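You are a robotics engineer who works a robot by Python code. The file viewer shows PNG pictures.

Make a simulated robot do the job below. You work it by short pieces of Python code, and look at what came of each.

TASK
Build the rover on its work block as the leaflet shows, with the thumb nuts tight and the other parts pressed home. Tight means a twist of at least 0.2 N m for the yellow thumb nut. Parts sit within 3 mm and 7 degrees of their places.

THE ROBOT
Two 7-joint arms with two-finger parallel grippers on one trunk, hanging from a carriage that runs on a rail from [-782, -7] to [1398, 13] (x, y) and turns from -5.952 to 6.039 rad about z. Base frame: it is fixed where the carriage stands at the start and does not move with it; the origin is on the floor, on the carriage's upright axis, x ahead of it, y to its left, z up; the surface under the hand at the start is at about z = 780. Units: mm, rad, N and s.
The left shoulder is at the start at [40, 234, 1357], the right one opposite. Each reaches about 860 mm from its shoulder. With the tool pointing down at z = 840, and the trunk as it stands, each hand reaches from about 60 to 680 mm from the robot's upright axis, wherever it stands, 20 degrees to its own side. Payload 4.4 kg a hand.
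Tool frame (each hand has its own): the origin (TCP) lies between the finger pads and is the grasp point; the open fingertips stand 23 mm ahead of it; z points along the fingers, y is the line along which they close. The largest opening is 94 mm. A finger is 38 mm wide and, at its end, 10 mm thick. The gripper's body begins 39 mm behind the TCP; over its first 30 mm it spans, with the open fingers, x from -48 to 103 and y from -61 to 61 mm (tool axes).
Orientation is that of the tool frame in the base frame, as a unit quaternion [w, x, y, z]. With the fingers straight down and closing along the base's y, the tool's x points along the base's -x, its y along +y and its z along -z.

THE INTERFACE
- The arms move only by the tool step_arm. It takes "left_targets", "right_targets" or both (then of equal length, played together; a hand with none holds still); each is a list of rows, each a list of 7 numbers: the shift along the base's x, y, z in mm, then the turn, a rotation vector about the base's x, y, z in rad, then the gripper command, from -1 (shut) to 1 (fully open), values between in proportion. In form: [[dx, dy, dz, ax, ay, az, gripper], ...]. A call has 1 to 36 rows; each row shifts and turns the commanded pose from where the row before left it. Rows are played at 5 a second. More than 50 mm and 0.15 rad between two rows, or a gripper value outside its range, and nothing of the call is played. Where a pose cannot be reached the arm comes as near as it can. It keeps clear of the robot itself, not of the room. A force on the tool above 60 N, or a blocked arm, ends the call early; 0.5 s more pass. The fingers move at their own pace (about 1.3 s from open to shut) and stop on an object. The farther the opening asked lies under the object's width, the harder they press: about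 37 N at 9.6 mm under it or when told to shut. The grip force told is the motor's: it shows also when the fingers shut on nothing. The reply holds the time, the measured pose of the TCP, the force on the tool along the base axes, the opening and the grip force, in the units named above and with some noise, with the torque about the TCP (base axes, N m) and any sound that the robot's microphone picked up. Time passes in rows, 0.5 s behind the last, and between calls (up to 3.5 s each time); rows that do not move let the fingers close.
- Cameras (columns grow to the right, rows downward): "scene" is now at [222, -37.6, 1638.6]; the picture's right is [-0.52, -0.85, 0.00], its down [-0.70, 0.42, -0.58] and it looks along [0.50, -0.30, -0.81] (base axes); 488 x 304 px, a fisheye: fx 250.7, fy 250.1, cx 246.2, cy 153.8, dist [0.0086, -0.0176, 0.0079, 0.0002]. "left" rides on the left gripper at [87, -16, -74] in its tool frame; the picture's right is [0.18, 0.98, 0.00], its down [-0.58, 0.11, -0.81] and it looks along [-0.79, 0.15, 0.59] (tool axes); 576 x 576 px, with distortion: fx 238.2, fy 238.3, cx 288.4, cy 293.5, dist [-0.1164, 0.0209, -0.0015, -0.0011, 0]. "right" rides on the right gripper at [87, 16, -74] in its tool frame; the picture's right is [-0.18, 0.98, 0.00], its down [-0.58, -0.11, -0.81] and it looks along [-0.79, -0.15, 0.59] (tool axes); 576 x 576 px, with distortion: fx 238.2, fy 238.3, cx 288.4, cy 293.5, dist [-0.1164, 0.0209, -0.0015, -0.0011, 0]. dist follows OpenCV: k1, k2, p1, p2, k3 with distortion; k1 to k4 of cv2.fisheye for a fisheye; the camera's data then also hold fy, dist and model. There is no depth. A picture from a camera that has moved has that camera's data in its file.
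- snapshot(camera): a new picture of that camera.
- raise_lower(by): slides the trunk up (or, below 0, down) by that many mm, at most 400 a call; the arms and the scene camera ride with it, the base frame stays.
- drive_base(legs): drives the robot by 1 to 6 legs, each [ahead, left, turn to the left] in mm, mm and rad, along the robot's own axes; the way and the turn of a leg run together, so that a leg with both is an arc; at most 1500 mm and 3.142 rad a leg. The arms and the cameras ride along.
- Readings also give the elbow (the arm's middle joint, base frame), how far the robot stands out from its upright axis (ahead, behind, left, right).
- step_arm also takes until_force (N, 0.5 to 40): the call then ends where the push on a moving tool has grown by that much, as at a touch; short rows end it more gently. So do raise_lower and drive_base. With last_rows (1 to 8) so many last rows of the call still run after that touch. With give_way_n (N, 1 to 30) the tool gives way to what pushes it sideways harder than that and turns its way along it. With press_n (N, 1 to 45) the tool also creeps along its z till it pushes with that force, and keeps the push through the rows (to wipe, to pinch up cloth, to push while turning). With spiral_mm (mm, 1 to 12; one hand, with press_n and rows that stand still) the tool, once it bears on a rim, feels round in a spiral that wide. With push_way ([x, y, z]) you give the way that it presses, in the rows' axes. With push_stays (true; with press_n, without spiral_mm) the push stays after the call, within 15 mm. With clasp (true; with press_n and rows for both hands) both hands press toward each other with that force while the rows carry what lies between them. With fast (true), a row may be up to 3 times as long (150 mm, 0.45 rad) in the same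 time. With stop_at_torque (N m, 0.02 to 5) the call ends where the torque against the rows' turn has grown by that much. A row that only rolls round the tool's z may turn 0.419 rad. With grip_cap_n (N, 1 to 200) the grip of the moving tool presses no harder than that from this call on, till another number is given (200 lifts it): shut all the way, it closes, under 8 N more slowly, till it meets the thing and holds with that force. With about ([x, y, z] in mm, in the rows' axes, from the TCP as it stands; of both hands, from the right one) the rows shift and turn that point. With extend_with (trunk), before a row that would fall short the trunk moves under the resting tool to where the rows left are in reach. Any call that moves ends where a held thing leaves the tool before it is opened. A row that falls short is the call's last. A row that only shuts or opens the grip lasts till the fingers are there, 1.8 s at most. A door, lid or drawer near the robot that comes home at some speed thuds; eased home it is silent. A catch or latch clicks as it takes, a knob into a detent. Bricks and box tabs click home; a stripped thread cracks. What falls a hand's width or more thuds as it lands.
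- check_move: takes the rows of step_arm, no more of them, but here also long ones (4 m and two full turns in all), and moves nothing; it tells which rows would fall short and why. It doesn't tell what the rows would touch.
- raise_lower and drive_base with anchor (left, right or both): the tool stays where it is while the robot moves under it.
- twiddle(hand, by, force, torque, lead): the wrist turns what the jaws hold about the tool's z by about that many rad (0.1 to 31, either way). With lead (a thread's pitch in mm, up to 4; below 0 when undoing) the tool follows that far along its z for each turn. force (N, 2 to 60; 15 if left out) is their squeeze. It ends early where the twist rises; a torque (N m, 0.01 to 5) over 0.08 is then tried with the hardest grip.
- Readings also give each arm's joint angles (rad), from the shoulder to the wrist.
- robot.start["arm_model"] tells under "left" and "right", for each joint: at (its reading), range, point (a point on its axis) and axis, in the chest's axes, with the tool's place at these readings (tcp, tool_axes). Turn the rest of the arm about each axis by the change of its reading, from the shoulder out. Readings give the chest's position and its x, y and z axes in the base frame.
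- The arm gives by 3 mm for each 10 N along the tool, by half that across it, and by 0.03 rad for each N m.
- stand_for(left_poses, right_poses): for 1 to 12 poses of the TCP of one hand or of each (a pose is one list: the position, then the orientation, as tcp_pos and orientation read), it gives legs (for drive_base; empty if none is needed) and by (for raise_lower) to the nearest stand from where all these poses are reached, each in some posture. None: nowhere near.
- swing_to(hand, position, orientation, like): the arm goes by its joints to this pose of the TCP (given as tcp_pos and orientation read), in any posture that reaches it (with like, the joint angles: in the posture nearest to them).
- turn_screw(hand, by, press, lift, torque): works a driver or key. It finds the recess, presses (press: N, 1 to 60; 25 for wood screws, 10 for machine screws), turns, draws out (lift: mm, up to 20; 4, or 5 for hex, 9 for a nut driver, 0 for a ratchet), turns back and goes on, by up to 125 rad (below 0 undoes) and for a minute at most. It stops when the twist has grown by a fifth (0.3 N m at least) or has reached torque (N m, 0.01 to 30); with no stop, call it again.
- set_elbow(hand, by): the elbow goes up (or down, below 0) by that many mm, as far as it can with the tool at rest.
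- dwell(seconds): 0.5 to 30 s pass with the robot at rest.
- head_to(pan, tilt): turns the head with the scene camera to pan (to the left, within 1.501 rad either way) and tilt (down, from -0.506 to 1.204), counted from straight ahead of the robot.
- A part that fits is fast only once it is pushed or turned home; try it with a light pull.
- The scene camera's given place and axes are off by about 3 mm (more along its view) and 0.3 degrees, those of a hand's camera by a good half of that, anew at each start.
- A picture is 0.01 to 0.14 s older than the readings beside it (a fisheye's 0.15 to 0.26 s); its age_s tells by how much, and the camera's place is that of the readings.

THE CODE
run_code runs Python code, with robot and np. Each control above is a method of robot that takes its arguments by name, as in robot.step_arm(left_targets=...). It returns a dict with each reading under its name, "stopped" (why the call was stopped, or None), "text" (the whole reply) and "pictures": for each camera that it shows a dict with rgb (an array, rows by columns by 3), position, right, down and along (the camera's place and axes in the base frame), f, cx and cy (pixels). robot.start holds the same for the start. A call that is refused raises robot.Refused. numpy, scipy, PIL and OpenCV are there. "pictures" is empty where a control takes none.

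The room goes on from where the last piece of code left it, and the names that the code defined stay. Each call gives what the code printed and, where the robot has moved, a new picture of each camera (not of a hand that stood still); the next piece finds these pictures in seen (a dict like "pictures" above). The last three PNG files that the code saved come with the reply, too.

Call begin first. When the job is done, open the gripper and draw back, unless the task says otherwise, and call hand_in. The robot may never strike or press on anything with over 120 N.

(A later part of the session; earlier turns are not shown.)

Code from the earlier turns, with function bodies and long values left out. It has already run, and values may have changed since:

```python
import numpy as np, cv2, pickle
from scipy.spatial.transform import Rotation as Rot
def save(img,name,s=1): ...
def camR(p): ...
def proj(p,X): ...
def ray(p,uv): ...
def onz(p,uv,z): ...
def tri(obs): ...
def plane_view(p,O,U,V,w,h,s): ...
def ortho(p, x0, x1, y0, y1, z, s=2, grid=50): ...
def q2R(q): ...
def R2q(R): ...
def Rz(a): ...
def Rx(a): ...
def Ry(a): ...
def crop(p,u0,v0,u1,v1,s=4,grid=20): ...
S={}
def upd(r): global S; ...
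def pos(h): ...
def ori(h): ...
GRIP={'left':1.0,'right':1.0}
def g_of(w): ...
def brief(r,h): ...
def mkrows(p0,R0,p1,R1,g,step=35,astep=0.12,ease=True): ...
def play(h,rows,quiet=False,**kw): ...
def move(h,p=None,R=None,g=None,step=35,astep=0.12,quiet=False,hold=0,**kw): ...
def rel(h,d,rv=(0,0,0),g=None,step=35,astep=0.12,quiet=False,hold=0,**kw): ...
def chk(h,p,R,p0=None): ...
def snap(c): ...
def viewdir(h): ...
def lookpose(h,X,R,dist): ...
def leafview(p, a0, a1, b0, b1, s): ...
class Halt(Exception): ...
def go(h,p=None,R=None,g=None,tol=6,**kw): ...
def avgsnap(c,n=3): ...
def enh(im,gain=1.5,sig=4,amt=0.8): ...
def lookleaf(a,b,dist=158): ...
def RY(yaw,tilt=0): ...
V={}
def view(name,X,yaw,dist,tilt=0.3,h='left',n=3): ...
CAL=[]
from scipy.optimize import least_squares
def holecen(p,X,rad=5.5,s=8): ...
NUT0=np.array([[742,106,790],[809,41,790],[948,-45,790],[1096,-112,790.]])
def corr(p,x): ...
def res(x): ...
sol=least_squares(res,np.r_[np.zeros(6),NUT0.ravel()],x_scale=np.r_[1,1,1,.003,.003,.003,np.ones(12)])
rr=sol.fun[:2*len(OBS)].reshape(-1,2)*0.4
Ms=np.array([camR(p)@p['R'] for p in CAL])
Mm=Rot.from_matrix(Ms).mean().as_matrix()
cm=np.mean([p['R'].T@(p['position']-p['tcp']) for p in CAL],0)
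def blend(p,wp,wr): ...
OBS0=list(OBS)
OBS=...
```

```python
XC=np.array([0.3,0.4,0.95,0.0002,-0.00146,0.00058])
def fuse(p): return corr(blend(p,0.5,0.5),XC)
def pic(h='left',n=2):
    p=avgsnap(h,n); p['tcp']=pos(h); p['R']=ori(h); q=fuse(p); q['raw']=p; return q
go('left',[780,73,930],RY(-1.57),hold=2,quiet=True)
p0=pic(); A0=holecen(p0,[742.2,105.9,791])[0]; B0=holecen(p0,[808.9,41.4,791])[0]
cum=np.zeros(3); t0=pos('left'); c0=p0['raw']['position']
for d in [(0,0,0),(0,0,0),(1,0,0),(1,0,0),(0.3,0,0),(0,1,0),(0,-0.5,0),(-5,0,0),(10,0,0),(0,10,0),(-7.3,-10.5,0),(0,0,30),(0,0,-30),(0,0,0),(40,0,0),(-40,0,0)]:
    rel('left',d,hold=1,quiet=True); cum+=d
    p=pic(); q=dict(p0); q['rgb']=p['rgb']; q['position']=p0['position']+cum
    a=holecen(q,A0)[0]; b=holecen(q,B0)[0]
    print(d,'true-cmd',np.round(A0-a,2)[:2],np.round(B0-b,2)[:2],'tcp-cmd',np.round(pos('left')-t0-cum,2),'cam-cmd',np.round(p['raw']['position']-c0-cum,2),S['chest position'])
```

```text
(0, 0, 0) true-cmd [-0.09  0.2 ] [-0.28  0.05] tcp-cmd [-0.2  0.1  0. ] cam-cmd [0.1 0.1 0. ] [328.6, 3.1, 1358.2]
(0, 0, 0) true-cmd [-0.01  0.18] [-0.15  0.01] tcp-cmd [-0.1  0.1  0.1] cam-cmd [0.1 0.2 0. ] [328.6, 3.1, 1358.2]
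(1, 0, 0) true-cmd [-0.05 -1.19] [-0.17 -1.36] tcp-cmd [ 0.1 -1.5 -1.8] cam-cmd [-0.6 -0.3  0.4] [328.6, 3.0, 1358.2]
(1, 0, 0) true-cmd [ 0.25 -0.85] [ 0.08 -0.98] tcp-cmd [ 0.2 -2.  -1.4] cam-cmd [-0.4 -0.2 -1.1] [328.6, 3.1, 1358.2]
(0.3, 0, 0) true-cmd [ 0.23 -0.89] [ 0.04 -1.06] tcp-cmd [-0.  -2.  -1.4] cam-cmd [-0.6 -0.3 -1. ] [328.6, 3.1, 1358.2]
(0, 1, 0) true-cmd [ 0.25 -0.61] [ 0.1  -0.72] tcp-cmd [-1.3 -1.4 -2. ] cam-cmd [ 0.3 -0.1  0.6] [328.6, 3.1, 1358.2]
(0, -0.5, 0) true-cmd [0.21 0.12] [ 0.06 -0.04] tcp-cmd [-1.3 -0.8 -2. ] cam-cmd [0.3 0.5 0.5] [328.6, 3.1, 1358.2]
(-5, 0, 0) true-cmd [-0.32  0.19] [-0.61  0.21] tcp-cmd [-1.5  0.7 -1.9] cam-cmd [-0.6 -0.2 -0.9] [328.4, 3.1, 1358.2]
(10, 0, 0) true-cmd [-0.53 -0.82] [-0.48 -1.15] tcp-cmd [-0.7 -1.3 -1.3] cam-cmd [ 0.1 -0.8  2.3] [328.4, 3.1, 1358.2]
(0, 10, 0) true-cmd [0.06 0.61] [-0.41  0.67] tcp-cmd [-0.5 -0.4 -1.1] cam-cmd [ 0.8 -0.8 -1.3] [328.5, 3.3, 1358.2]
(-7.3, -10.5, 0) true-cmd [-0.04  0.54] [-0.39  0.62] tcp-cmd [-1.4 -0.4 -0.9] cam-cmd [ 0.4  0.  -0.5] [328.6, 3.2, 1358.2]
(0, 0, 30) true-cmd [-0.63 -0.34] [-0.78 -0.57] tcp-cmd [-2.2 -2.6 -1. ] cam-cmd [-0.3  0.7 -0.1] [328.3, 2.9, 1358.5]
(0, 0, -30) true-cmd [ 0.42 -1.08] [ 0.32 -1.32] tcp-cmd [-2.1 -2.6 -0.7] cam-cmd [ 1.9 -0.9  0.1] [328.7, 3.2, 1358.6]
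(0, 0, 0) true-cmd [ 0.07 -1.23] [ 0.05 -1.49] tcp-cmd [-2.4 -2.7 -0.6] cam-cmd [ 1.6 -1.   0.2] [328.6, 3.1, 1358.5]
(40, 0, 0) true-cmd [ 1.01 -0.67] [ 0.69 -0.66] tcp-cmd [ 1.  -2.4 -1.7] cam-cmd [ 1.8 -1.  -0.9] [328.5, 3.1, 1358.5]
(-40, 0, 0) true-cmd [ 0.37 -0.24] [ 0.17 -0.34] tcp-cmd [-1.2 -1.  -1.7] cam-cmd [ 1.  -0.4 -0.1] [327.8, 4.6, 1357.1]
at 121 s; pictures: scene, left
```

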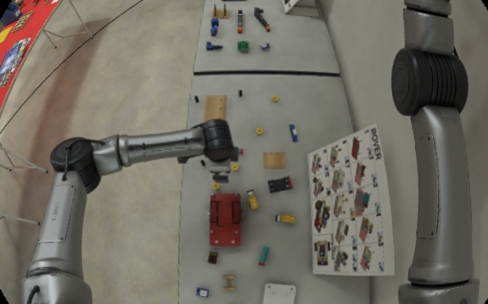

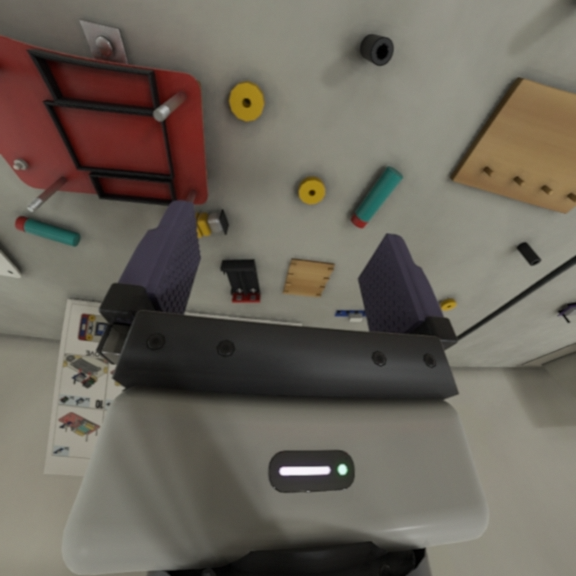

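```python
h3=r'''
E={}
def resetE(h): E[h]=[pos(h),ori(h)]
def play(h,rows,quiet=False,k=0.3,**kw):
    for i in range(0,len(rows),36):
        rr=rows[i:i+36]
        r=upd(robot.step_arm(**{h+'_targets':rr},**kw))
        p,R=E[h]; p=p.copy()
        for w in rr: p=p+w[:3]; R=Rot.from_rotvec(w[3:6]).as_matrix()@R
        odd=r.get('stopped') or 'out of reach' in r['text'] or any(x in kw for x in('press_n','give_way_n','about','extend_with'))
        F=np.linalg.norm(r[h+'_wrist_force'])
        if odd or (F<4 and np.linalg.norm(pos(h)-p)>4): resetE(h)
        else:
            if F<4 and any(np.abs(np.array(rr)[:,:6]).max(0)>0):
                p=p+k*(pos(h)-p); R=Rot.from_rotvec(k*Rot.from_matrix(ori(h)@R.T).as_rotvec()).as_matrix()@R
            E[h]=[p,R]
        if r.get('stopped'): break
    if not quiet or r.get('stopped'): brief(r,h)
    GRIP[h]=rows[-1][6]
    return r
def move(h,p=None,R=None,g=None,step=35,astep=0.12,quiet=False,hold=0,**kw):
    p0,R0=E[h]
    if p is None: p=p0
    if R is None: R=R0
    if g is None: g=GRIP[h]
    rows=mkrows(p0,R0,p,R,g,step,astep)+[[0,0,0,0,0,0,g]]*hold
    return play(h,rows,quiet,**kw)
def drive(x,heading=0.0):
    x0,y0,h0=S['robot x, y, heading']
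    if abs(h0-heading)>0.03:
        r=upd(robot.drive_base(legs=[[0,0,heading-h0]])); x0,y0,h0=S['robot x, y, heading']
    d=x-x0
    if abs(d)>5: r=upd(robot.drive_base(legs=[[d*np.cos(h0),-d*np.sin(h0),0]]))
    print('base',S['robot x, y, heading'],S.get('stopped')); resetE('left'); resetE('right')
def pic(h='left',n=2):
    p=avgsnap(h,n); p['tcp']=pos(h); p['R']=ori(h)
    if np.linalg.norm(E[h][0]-p['tcp'])<3 and np.linalg.norm(S[h+'_wrist_force'])<4:
        p['tcp']=0.5*(E[h][0]+p['tcp']); p['R']=Rot.from_matrix([E[h][1],p['R']]).mean().as_matrix()
        q=corr(blend(p,0.6,0.5),XC)
    else: q=fuse(p)
    # the tool pose that belongs to the fused camera pose
    Rt=camR(q).T@Mc; q['R']=Rt; q['tcp']=q['position']-Rt@cc
    return q
def view(name,X,yaw,dist,tilt=0.0,h='left',n=3,zmin=880):
    R=RY(yaw,tilt); pt=lookpose(h,X,R,dist)
    assert pt[2]>zmin,pt
    go(h,pt,R,hold=2,quiet=True)
    V[name]=pic(h,n); return V[name]
'''
Mc=Rot.from_rotvec(XC[3:]).as_matrix()@Mm; cc=cm+Mm.T@XC[:3]
open('h3.py','w').write(h3); exec(h3); resetE('left'); resetE('right')
go('left',[700,70,1000],RY(-1.57),quiet=True)
drive(220)
CH=[]
Xc=np.array([628,70,815.])
for i,(X,yaw,dist,tilt) in enumerate([(Xc,-1.57,215,0.1),(Xc,-1.57,260,-0.35),(Xc,-3.14,260,0.0),(Xc,-3.14,280,-0.35),(Xc,-1.57,230,0.35),(Xc,0,240,0.1),(Xc,0,280,-0.35),(Xc,1.57,215,0.1),(Xc,1.57,260,-0.3)]):
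    CH.append(view('ch%d'%i,X,yaw,dist,tilt,zmin=900)); print(i,CH[-1]['tcp'],CH[-1]['position'])
ims=[ortho(p,520,730,0,140,816,2.4,0) for p in CH]
save(enh(np.vstack([np.hstack(ims[i:i+3]) for i in (0,3,6)]),1.3),'o1.png')
```

```text
base [223.6, -1.8, -0.0] None
0 [631.142  34.9   943.059] [ 615.457  113.257 1024.711]
1 [628.146 120.954 981.527] [ 612.378  227.024 1020.938]
2 [618.611  69.78  987.85 ] [ 704.287   85.56  1061.766]
3 [690.282  69.521 997.152] [ 796.449   85.325 1036.289]
4 [629.737   3.771 945.263] [ 613.841   59.383 1043.789]
5 [659.818  71.81  967.309] [ 581.845   55.787 1049.262]
6 [564.67   71.163 996.831] [ 458.788   55.13  1036.639]
7 [622.692 106.973 942.218] [ 638.551   28.616 1023.837]
8 [625.161  26.93  983.303] [ 641.02   -76.831 1028.416]
at 146 s; pictures: scene, right, left, o1.png
```

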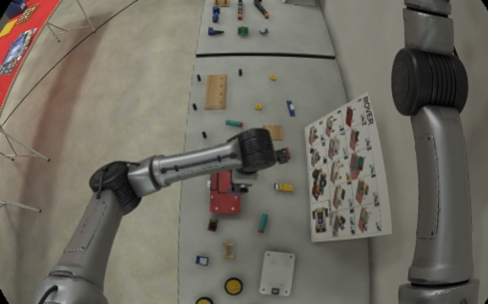

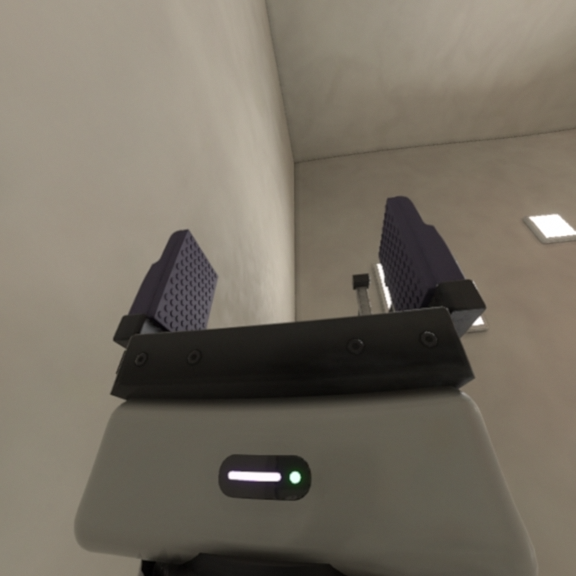

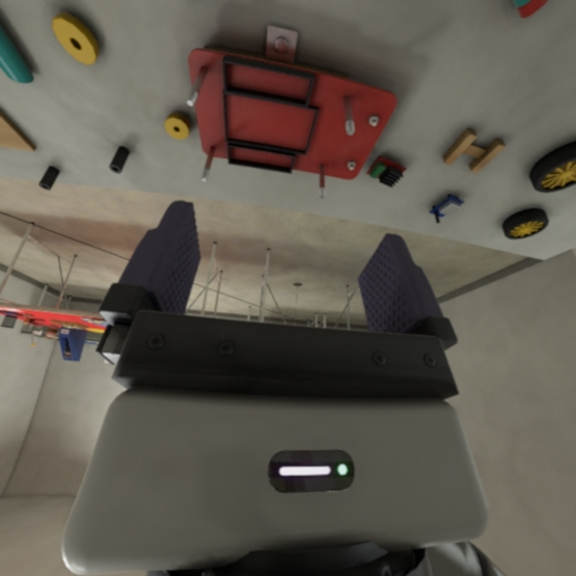

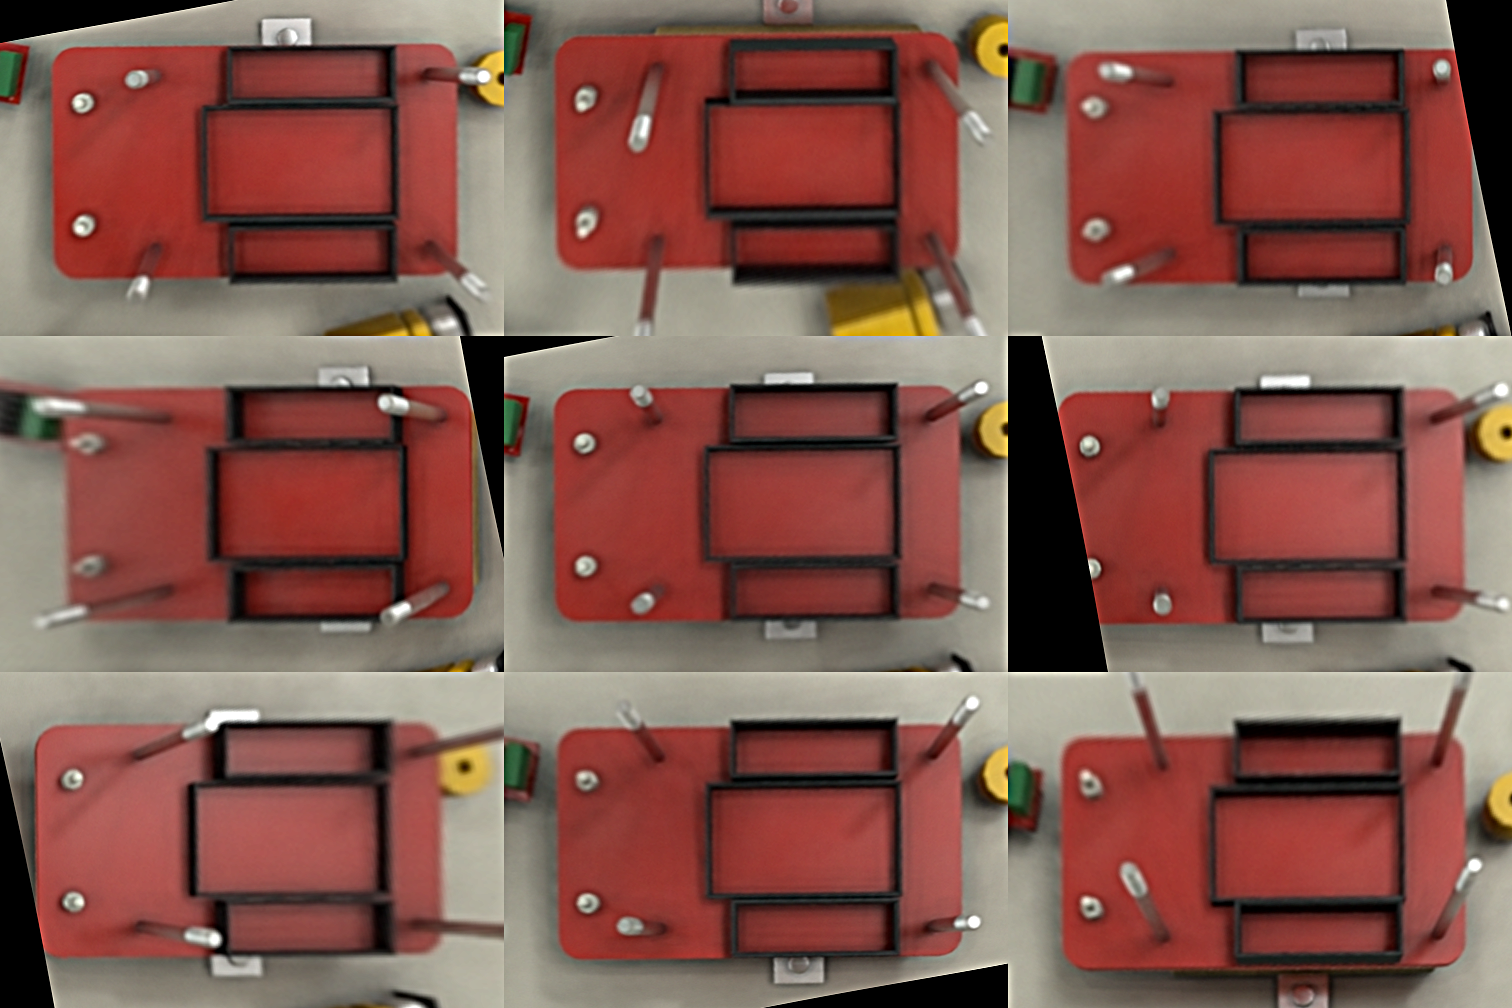

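```python
def tripick(picks,views,x0=520,y1=140,z=816,s=2.4,tw=504,th=336,nc=3):
    obs=[]
    for (u,v) in picks:
        i=int(v//th)*nc+int(u//tw); X=[x0+(u%tw)/s,y1-(v%th)/s,z]
        obs.append((views[i],proj(views[i],X)))
    return tri(obs)
posts={'FL':[(133,80),(638,143),(1110,72),(40,405),(640,394),(1160,398),(627,710)],
'FR':[(138,292),(1110,276),(44,621),(640,603),(1162,605),(214,938),(625,925),(1128,872)],
'RL':[(484,77),(984,135),(1442,68),(388,403),(981,387),(1500,390),(972,704)],
'RR':[(481,290),(1443,274),(391,616),(983,603),(1501,604),(974,922),(1474,865)]}
PT={}
for k,v in posts.items():
    PT[k],e=tripick(v,CH); print(k,PT[k],e)
def sweep(views,x0,x1,y0,y1,zs,s=2,ch=None):
    out=[]
    for z in zs:
        ims=[ortho(p,x0,x1,y0,y1,z,s,0).astype(np.float32) for p in views]
        ims=[(i.mean(2) if ch is None else ch(i)) for i in ims if (i.sum(2)==0).mean()<0.01]
        ims=[(i-i.mean())/(i.std()+1e-6) for i in ims]
        out.append(np.mean(np.mean(ims,0)**2))
    out=np.array(out); return zs[out.argmax()],out.max().round(3)
zs=np.arange(795,830,0.5)
print('plate edge front',sweep(CH,535,548,50,90,zs,ch=lambda i:i[...,0]-i[...,1]))
print('plate edge side',sweep(CH,552,570,12,30,zs,ch=lambda i:i[...,0]-i[...,1]))
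print('rim holder front',sweep(CH,598,614,55,85,zs))
print('rim mid',sweep(CH,630,670,88,104,zs))
print('peg',sweep(CH,548,564,89,105,zs,ch=lambda i:i[...,1]))
ims=[]
for k in PT:
    X=PT[k]; ims.append(np.hstack([ortho(p,X[0]-8,X[0]+8,X[1]-8,X[1]+8,X[2],10,0) for p in CH]))
m=np.vstack(ims); m[80::160,::4]=(0,255,0); m[::4,80::160]=(0,255,0)
save(m,'o1.png')
save(enh(ortho(CH[4],530,730,5,135,816,7,10),1.5),'o2.png')
```

```text
FL [582.831 106.635 853.28 ] [1.24, 0.53, 1.06, 1.43, 0.09, 1.77, 0.63]
FR [583.289  33.476 853.39 ] [1.91, 0.93, 1.38, 0.6, 1.2, 0.34, 0.59, 0.84]
RL [701.512 108.418 853.305] [1.14, 1.35, 0.73, 0.95, 0.59, 0.98, 0.66]
RR [701.846  34.439 853.581] [1.52, 0.53, 0.69, 0.67, 1.69, 0.09, 1.13]
plate edge front (np.float64(806.5), np.float32(0.981))
plate edge side (np.float64(808.0), np.float32(0.899))
rim holder front (np.float64(808.5), np.float32(0.905))
rim mid (np.float64(810.0), np.float32(0.801))
peg (np.float64(812.0), np.float32(0.843))
at 146 s; pictures: o1.png, o2.png
```

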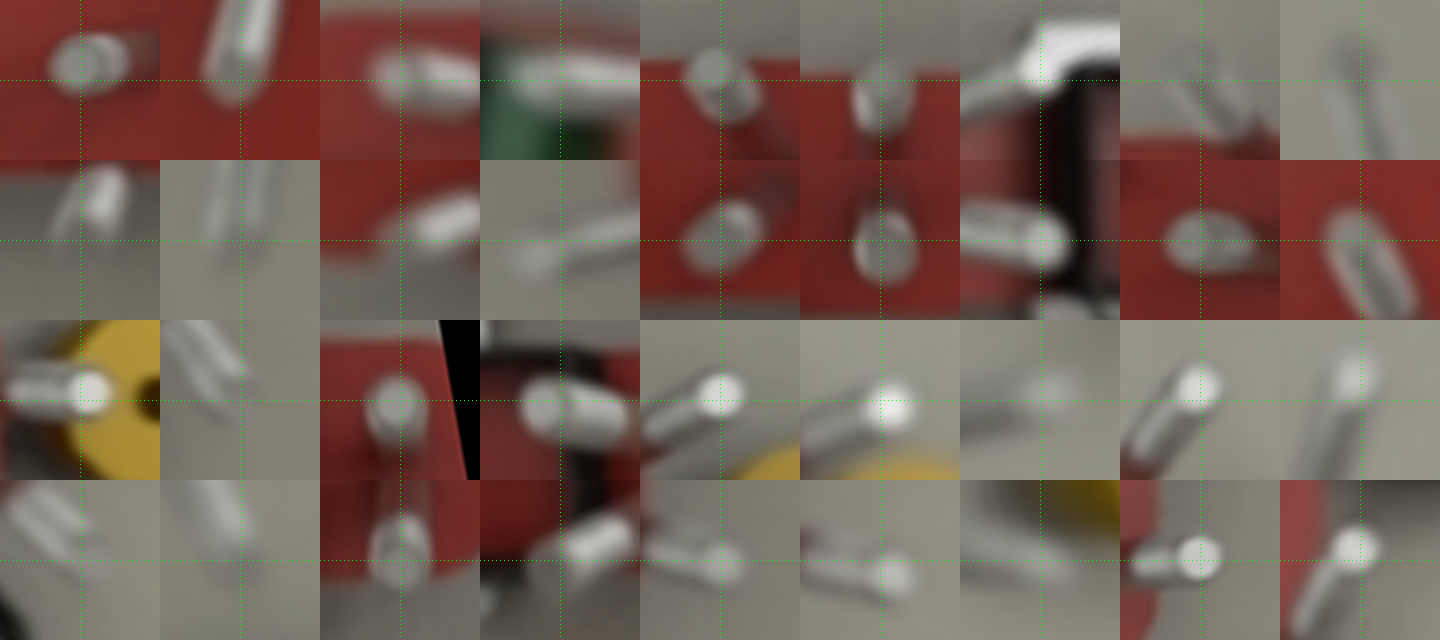

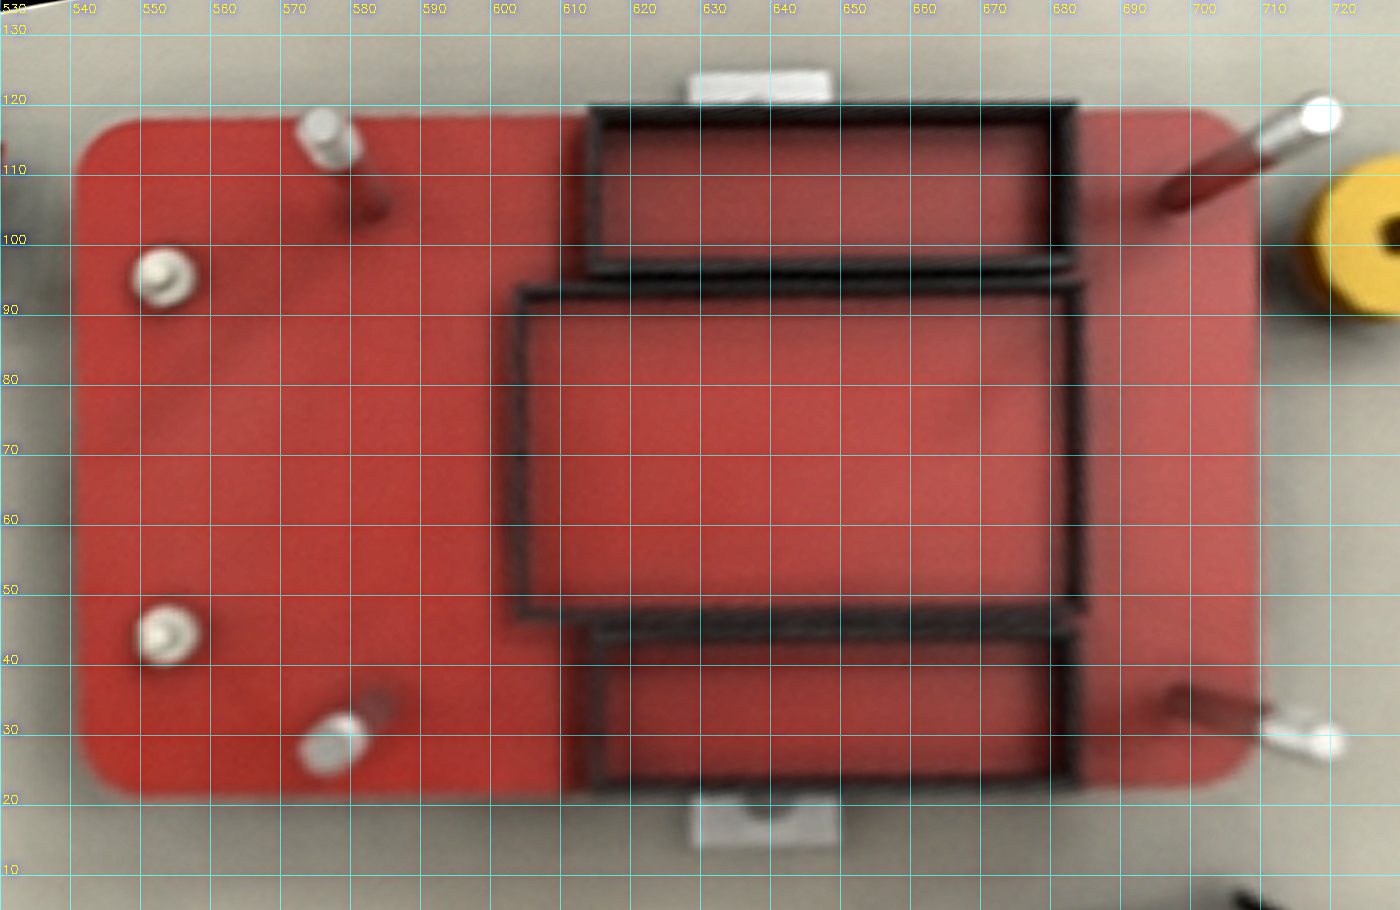

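```python
h4=r'''
def shifted(p,d):
    q=dict(p); q['position']=p['position']+np.asarray(d,float); 
    if 'tcp' in p: q['tcp']=p['tcp']+np.asarray(d,float)
    return q
def sample(p,X,ch):
    m=proj(p,X).astype(np.float32); sh=m.shape[:-1]; m=m.reshape(1,-1,2) if m.size<60000 else m.reshape(-1,sh[-1],2)
    im=ch(p['rgb'].astype(np.float32))
    return cv2.remap(im,m[...,0],m[...,1],cv2.INTER_CUBIC,borderValue=np.nan).reshape(sh)
GRAY=lambda i:i.mean(2)
def edge_off(p,A,B,n,ch=GRAY,sign=0,rng=3.0,ns=15):
    # offset (along n) of the strongest edge near segment AB
    A,B,n=map(lambda a:np.asarray(a,float),(A,B,n))
    t=np.linspace(0,1,ns)[:,None,None]; o=np.arange(-rng,rng+0.01,0.1)
    X=A+(B-A)*t+o[None,:,None]*n
    pr=np.nanmean(sample(p,X,ch),0); g=np.gradient(cv2.GaussianBlur(pr[None],(0,0),3)[0])*10
    g=np.abs(g) if sign==0 else g*sign
    if np.isnan(g).any(): return np.nan,0
    i=g.argmax(); w=np.clip(g-0.6*g[i],0,None)*(np.abs(o-o[i])<1.5)
    return float((w*o).sum()/max(w.sum(),1e-9)),float(g[i])
def draw(p,segs,box=None,s=4,col=(0,255,0),gain=1.3,pad=15):
    pts=[proj(p,np.asarray(a,float)[None]+(np.asarray(b,float)-a)*np.linspace(0,1,8)[:,None]) for a,b in segs]
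    if box is None:
        P=np.vstack(pts); box=[int(max(0,P[:,0].min()-pad)),int(max(0,P[:,1].min()-pad)),int(min(576,P[:,0].max()+pad)),int(min(576,P[:,1].max()+pad))]
    im=enh(crop(p,*box,s,0),gain,s*0.8,0.6); ov=im.copy()
    for q in pts:
        q=((q-box[:2]+0.5)*s-0.5); cv2.polylines(ov,[np.round(q*16).astype(np.int32)],False,col,1,cv2.LINE_AA,4)
    return cv2.addWeighted(ov,0.7,im,0.3,0)
def boxsegs(c,R,lo,hi):
    c=np.asarray(c,float); P=lambda i,j,k:c+R@np.array([(lo,hi)[i][0],(lo,hi)[j][1],(lo,hi)[k][2]],float); o=[]
    for a in(0,1):
        for b in(0,1): o+=[(P(0,a,b),P(1,a,b)),(P(a,0,b),P(a,1,b)),(P(a,b,0),P(a,b,1))]
    return o
def circsegs(c,R,r,n=24):
    a=np.linspace(0,2*np.pi,n+1); P=np.asarray(c,float)+(np.c_[np.cos(a),np.sin(a),0*a]*r)@R.T
    return [(P[i],P[i+1]) for i in range(n)]
def tile(ims,nc=3):
    h=max(i.shape[0] for i in ims); w=max(i.shape[1] for i in ims)
    ims=[np.pad(i,((0,h-i.shape[0]),(0,w-i.shape[1]),(0,0))) for i in ims]
    while len(ims)%nc: ims.append(np.zeros_like(ims[0]))
    return np.vstack([np.hstack(ims[i:i+nc]) for i in range(0,len(ims),nc)])
def lview(p,c,R,u0,u1,v0,v1,w=0,s=6,grid=10,gain=1.4):
    # view onto the plane z=w of the frame (c,R): right = its x, up = its y
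    c=np.asarray(c,float); O=c+R@np.array([u0,v1,w],float)
    if isinstance(p,list): im=np.mean([plane_view(q,O,R[:,0],-R[:,1],u1-u0,v1-v0,s) for q in p],0).astype(np.uint8)
    else: im=plane_view(p,O,R[:,0],-R[:,1],u1-u0,v1-v0,s)
    im=enh(im,gain,s*0.8,0.6); ov=im.copy()
    if grid:
        us=np.arange(np.ceil(u0/grid)*grid,u1,grid); vs=np.arange(np.ceil(v0/grid)*grid,v1,grid)
        for x in us: u=int(round((x-u0)*s)); cv2.line(ov,(u,0),(u,im.shape[0]),(0,255,255) if abs(x)>1e-6 else (255,0,255),1)
        for y in vs: v=int(round((v1-y)*s)); cv2.line(ov,(0,v),(im.shape[1],v),(0,255,255) if abs(y)>1e-6 else (255,0,255),1)
        im=cv2.addWeighted(ov,0.3,im,0.7,0)
        for x in us: cv2.putText(im,'%g'%x,(int((x-u0)*s)+2,11),0,0.35,(255,255,0),1)
        for y in vs: cv2.putText(im,'%g'%y,(2,int((v1-y)*s)-2),0,0.35,(255,255,0),1)
    return im
'''
open('h4.py','w').write(h4); exec(h4)
CY=0.0095; CR=Rz(CY); C0=np.array([642.3,70.8,807.])
def cw(x,y,z=0): return C0+CR@np.array([x,y,z],float)
RED=lambda i:i[...,0]-0.5*(i[...,1]+i[...,2])
LUM=lambda i:i[...,1]
for p in CH:
    o=[edge_off(p,cw(-104,-30),cw(-104,10),-CR[:,0],LUM,1,5)[0],edge_off(p,cw(71,-20),cw(71,15),CR[:,0],LUM,1,5)[0],
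       edge_off(p,cw(-90,50),cw(-70,50),CR[:,1],LUM,1,5)[0],edge_off(p,cw(-90,-50),cw(-70,-50),-CR[:,1],LUM,1,5)[0],
       edge_off(p,cw(46,50),cw(54,50),CR[:,1],LUM,1,5)[0],edge_off(p,cw(46,-50),cw(54,-50),-CR[:,1],LUM,1,5)[0]]
    print(np.round(p['position']-C0),np.round(o,2))
save(tile([lview([CH[i] for i in (0,4,5,7)],C0,CR,-50,55,-58,58,w,7) for w in (4,8)],2),'o1.png')
save(tile([enh(crop(CH[i],180,30,410,200,3,0),1.4) for i in (1,3,6,8)],2),'o2.png')
```

```text
[-27.  42. 218.] [-0.51  1.06  0.97 -0.28  0.98 -0.34]
[-30. 156. 214.] [-0.04  0.04  0.52  0.86  0.48  2.57]
[ 62.  15. 255.] [-0.56  0.15 -0.45 -4.55 -0.48  0.78]
[154.  15. 229.] [ 0.94  0.   -0.52  0.92 -0.58  1.23]
[-28. -11. 237.] [0.42 0.31 0.48 0.2  0.45 0.37]
<string>:16: RuntimeWarning: Mean of empty slice
[-60. -15. 242.] [  nan  1.23 -0.85  1.22 -0.55  1.6 ]
[-184.  -16.  230.] [ 2.7   0.36  0.76 -0.04  1.28  0.27]
[ -4. -42. 217.] [ 0.17  0.33  0.45 -0.19  0.82 -0.05]
[  -1. -148.  221.] [ 0.11 -3.31  1.03  0.41  1.4   4.07]
at 146 s; pictures: o1.png, o2.png
```

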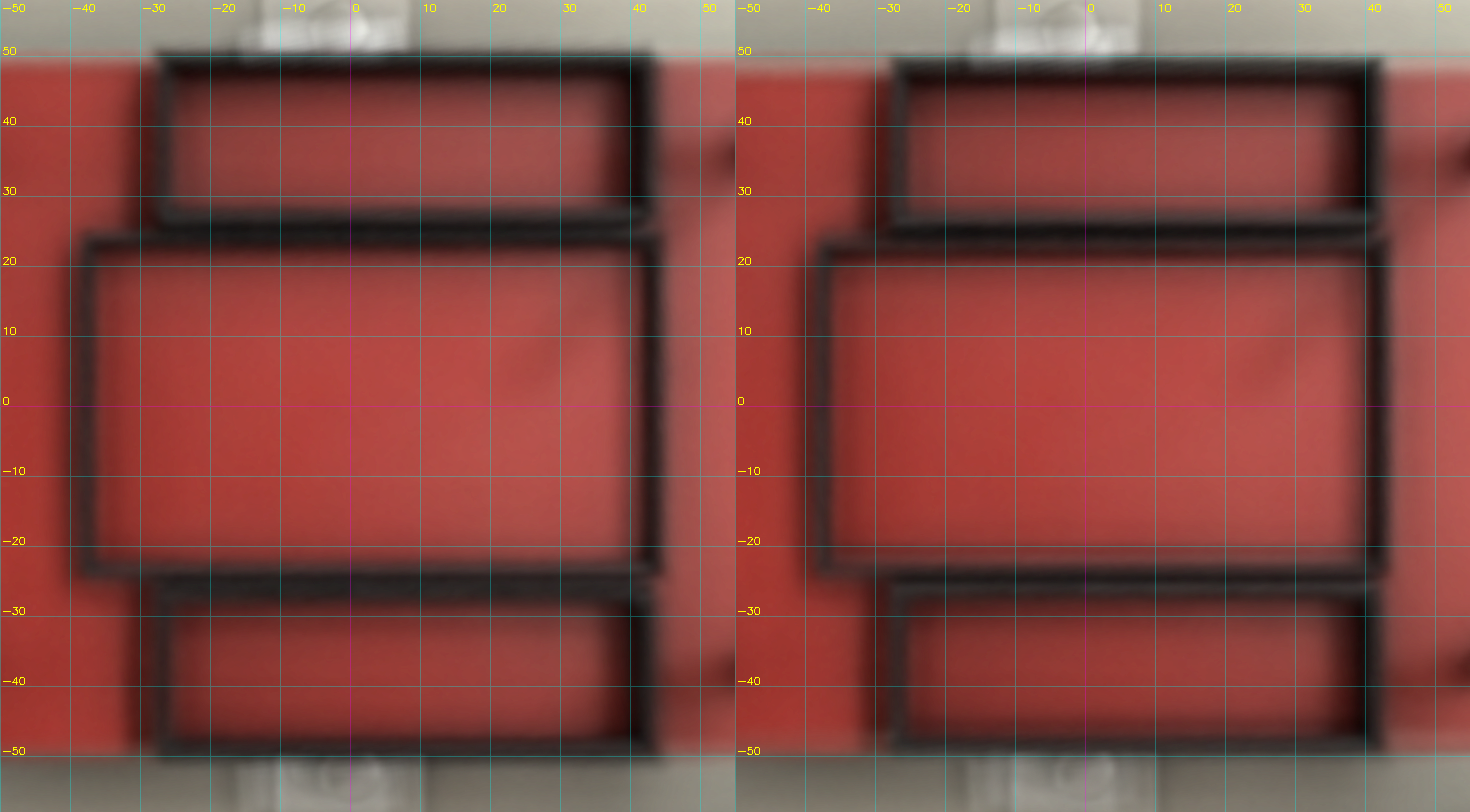

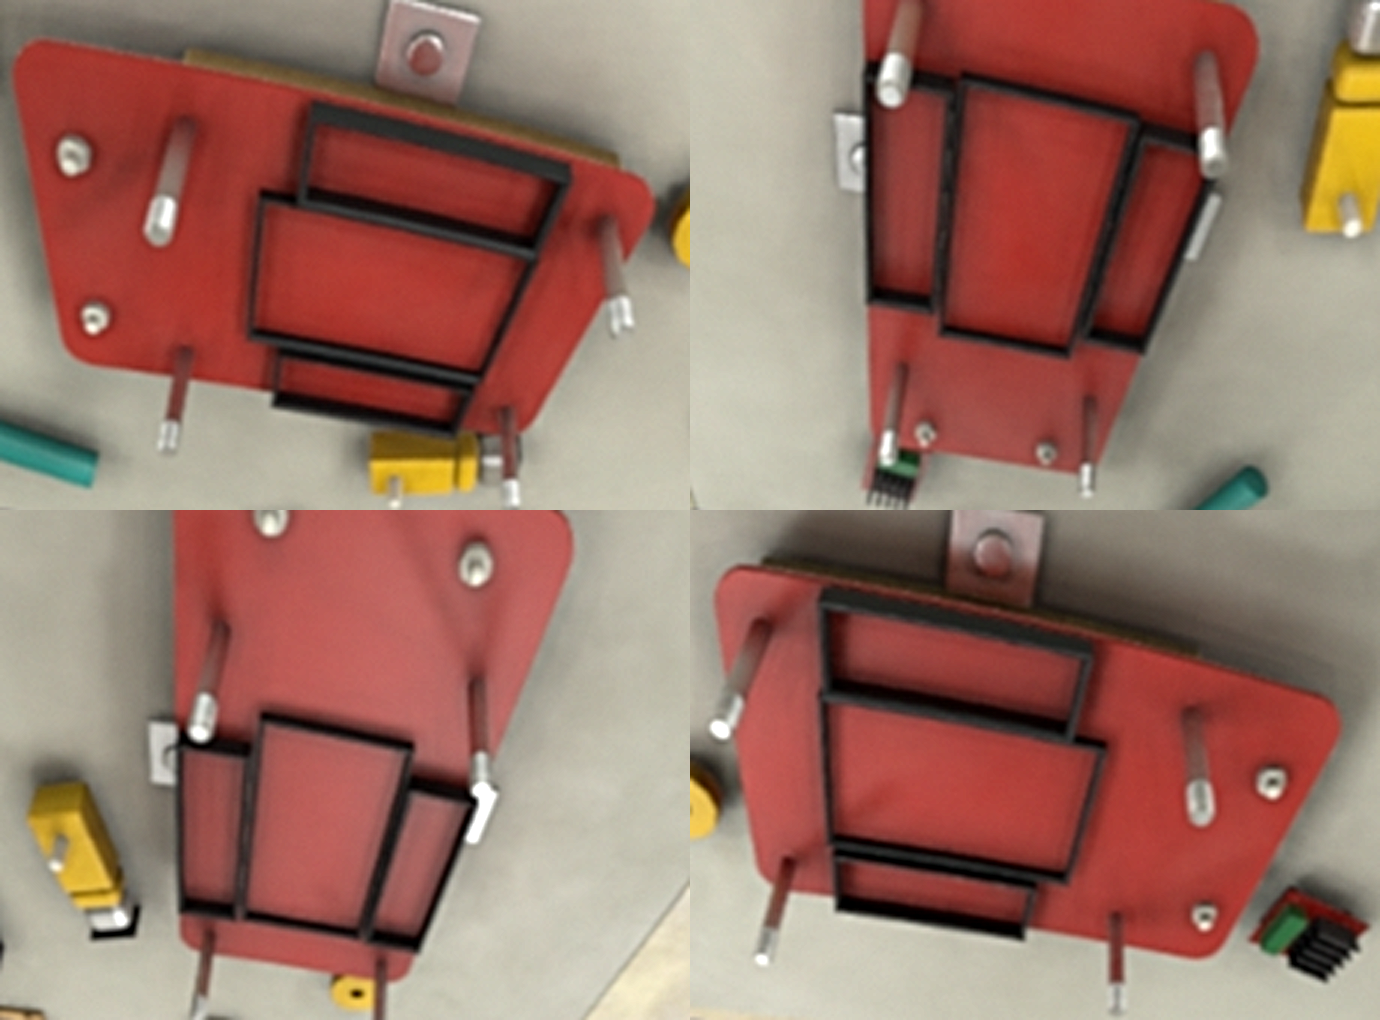

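```python
go('left',[680,-20,1000],RY(0),quiet=True)
drive(330)
HV=[]
for i,(X,yaw,dist,tilt) in enumerate([((746,-112,790),0,190,0.2),((746,-112,790),0,215,-0.45),((746,-112,790),-1.4,190,0.1),((746,-112,790),-1.4,230,-0.4),((746,-112,790),-2.9,200,0.0)]):
    HV.append(view('h%d'%i,X,yaw,dist,tilt,zmin=875)); print(i,HV[-1]['tcp'],HV[-1]['position'])
Hc=np.array([746,-112,780.]); HR=Rz(0.19+np.pi/2)
save(tile([lview(p,Hc,HR,-48,48,-32,32,18,5.2) for p in HV],3),'o1.png')
save(tile([draw(p,boxsegs(Hc,HR,(-38,-21.5,0),(38,21.5,18)),s=4) for p in HV],3),'o2.png')
```

```text
base [325.3, 5.0, -0.0] None
0 [ 795.727 -107.217  888.25 ] [ 726.22  -123.15   977.512]
1 [ 708.949 -108.635  918.218] [ 599.634 -124.485  947.404]
2 [ 757.699 -152.412  893.278] [729.106 -77.999 975.119]
3 [742.941 -72.915 930.345] [708.779  30.575 964.632]
4 [ 720.757 -122.941  905.618] [800.85  -87.112 978.791]
at 163 s; pictures: scene, right, left, o1.png, o2.png
```

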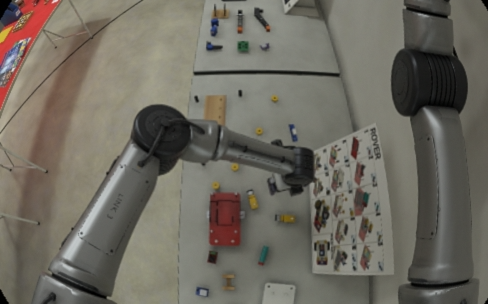

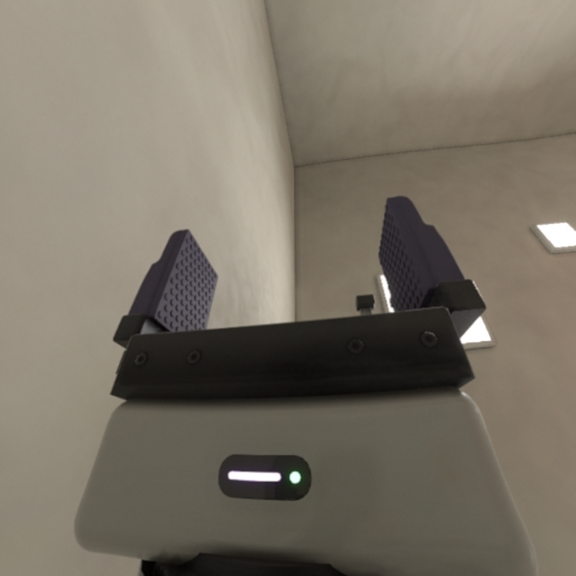

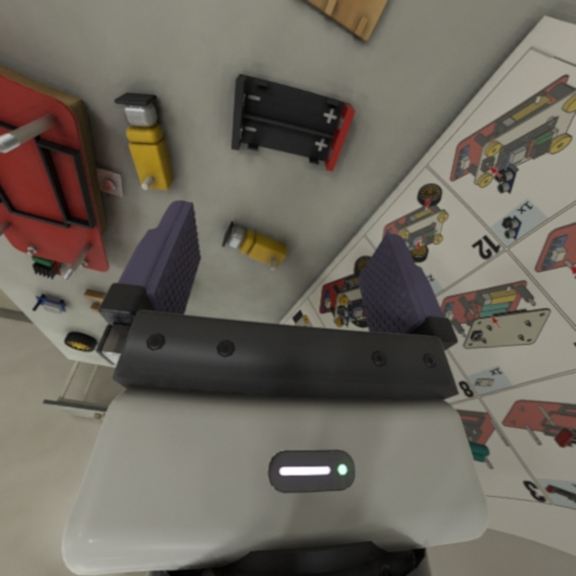

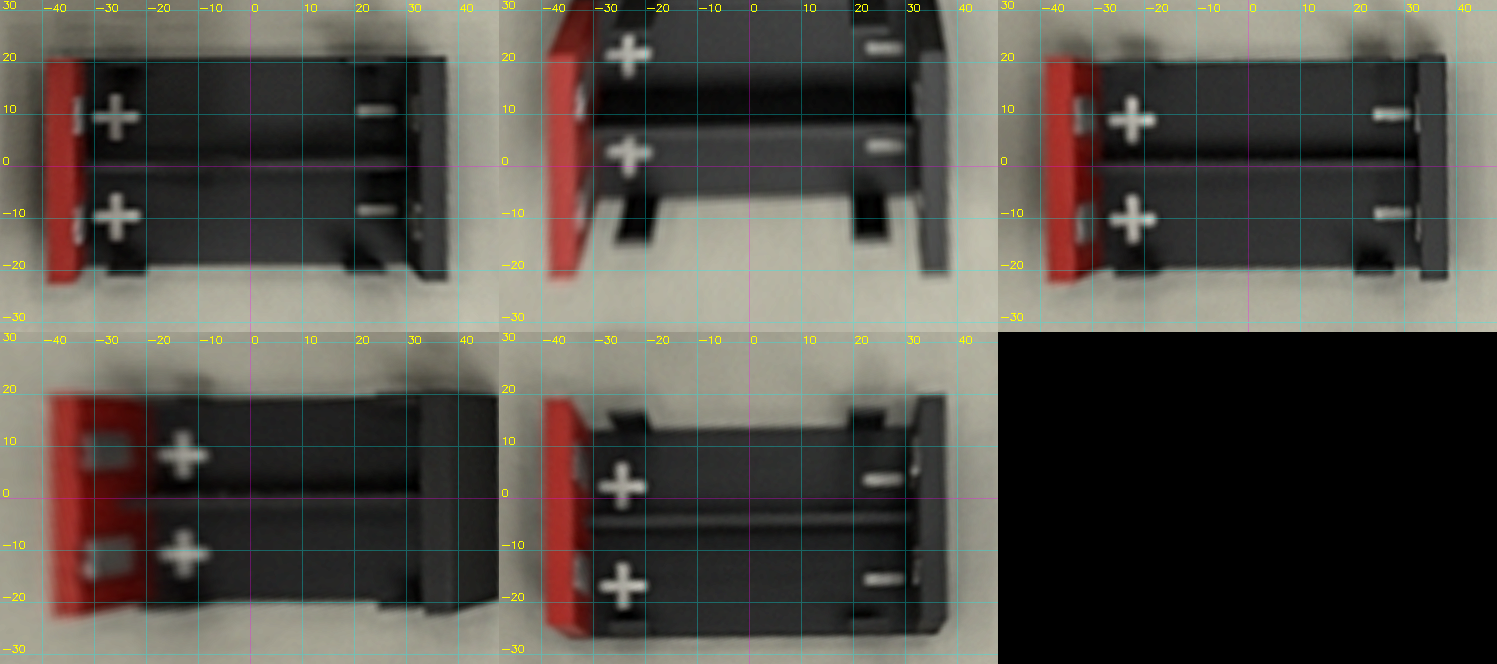

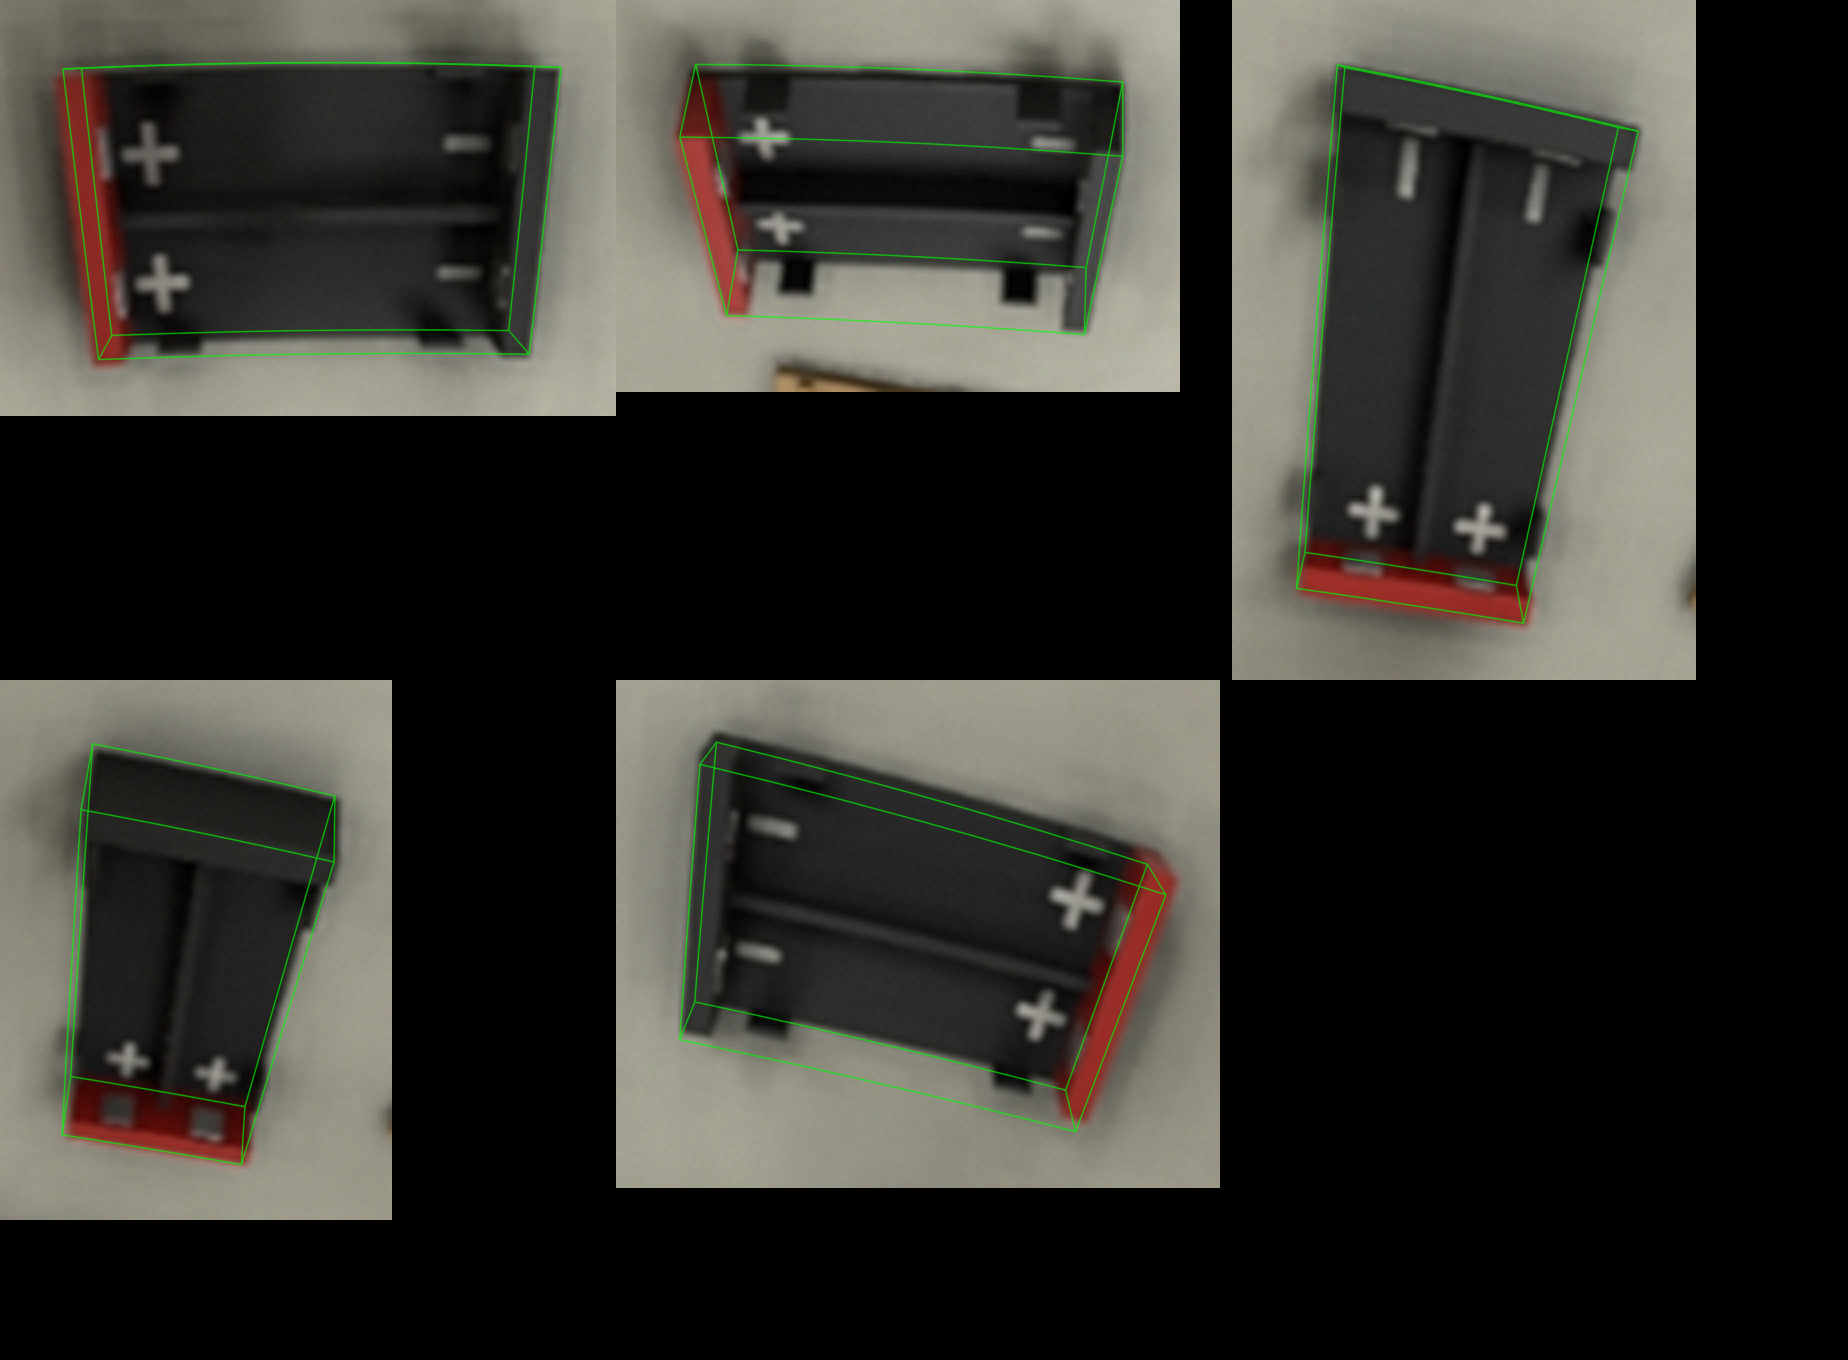

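```python
Hc=Hc+HR@np.array([-0.8,-0.6,0]); Hy=0.197; HR=Rz(Hy+np.pi/2)
go('left',[Hc[0],Hc[1],900],RY(Hy),quiet=True)
go('left',[Hc[0],Hc[1],835],RY(Hy),hold=2)
p=pic(); im1=draw(p,boxsegs(Hc,HR,(-38.5,-21.5,0),(38.5,21.5,18)),s=4)
go('left',[Hc[0],Hc[1],810],RY(Hy),step=10,until_force=5)
r=rel('left',[0,0,-12],step=1.0,until_force=3)
r=upd(robot.dwell(seconds=0.5)); brief(r,'left')
save(im1,'o1.png')
```

```text
t=171 left pos [745.6, -112.3, 834.1] z [ 0.004 -0.002 -1.   ] x [-0.981 -0.195 -0.004] F [-0.9, 0.3, 0.2] M [0.03, 0.02, 0.01] w 94.0 gf 0.0 elbow [659.6, 173.4, 1132.5] chestz 1359 | left joints allow a turn about the tool's z of: [4.538, -1.745]
t=172 left pos [745.7, -112.7, 810.2] z [ 0.004 -0.002 -1.   ] x [-0.981 -0.195 -0.004] F [0.2, 0.7, 0.1] M [0.01, 0.01, -0.01] w 94.0 gf 0.0 elbow [653.2, 164.2, 1126.3] chestz 1357 | left joints allow a turn about the tool's z of: [4.538, -1.745]
t=174 left pos [746.9, -113.3, 802.2] z [ 0.002 -0.002 -1.   ] x [-0.981 -0.195 -0.002] F [0.3, -0.7, 0.2] M [0.0, -0.01, 0.01] w 94.0 gf 0.1 elbow [650.2, 157.2, 1122.6] chestz 1357 STOPPED: stopped in row 10 (left hand): the force on the tool changed by as much as was asked; the commanded pose now lies on the row's line, as far along as the tool got | left joints allow a turn about the tool's z of: [4.538, -1.745] | stopped in row 10 (left hand): the force on the tool changed by as much as was asked; the commanded pose now lies on the row's line, as far along as the tool got
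t=175 left pos [746.9, -113.2, 802.2] z [ 0.004 -0.002 -1.   ] x [-0.981 -0.195 -0.004] F [-0.9, 0.0, 0.5] M [-0.01, 0.02, 0.04] w 94.0 gf 0.0 elbow [650.2, 157.2, 1122.6] chestz 1357
at 175 s; pictures: scene, left, o1.png
```

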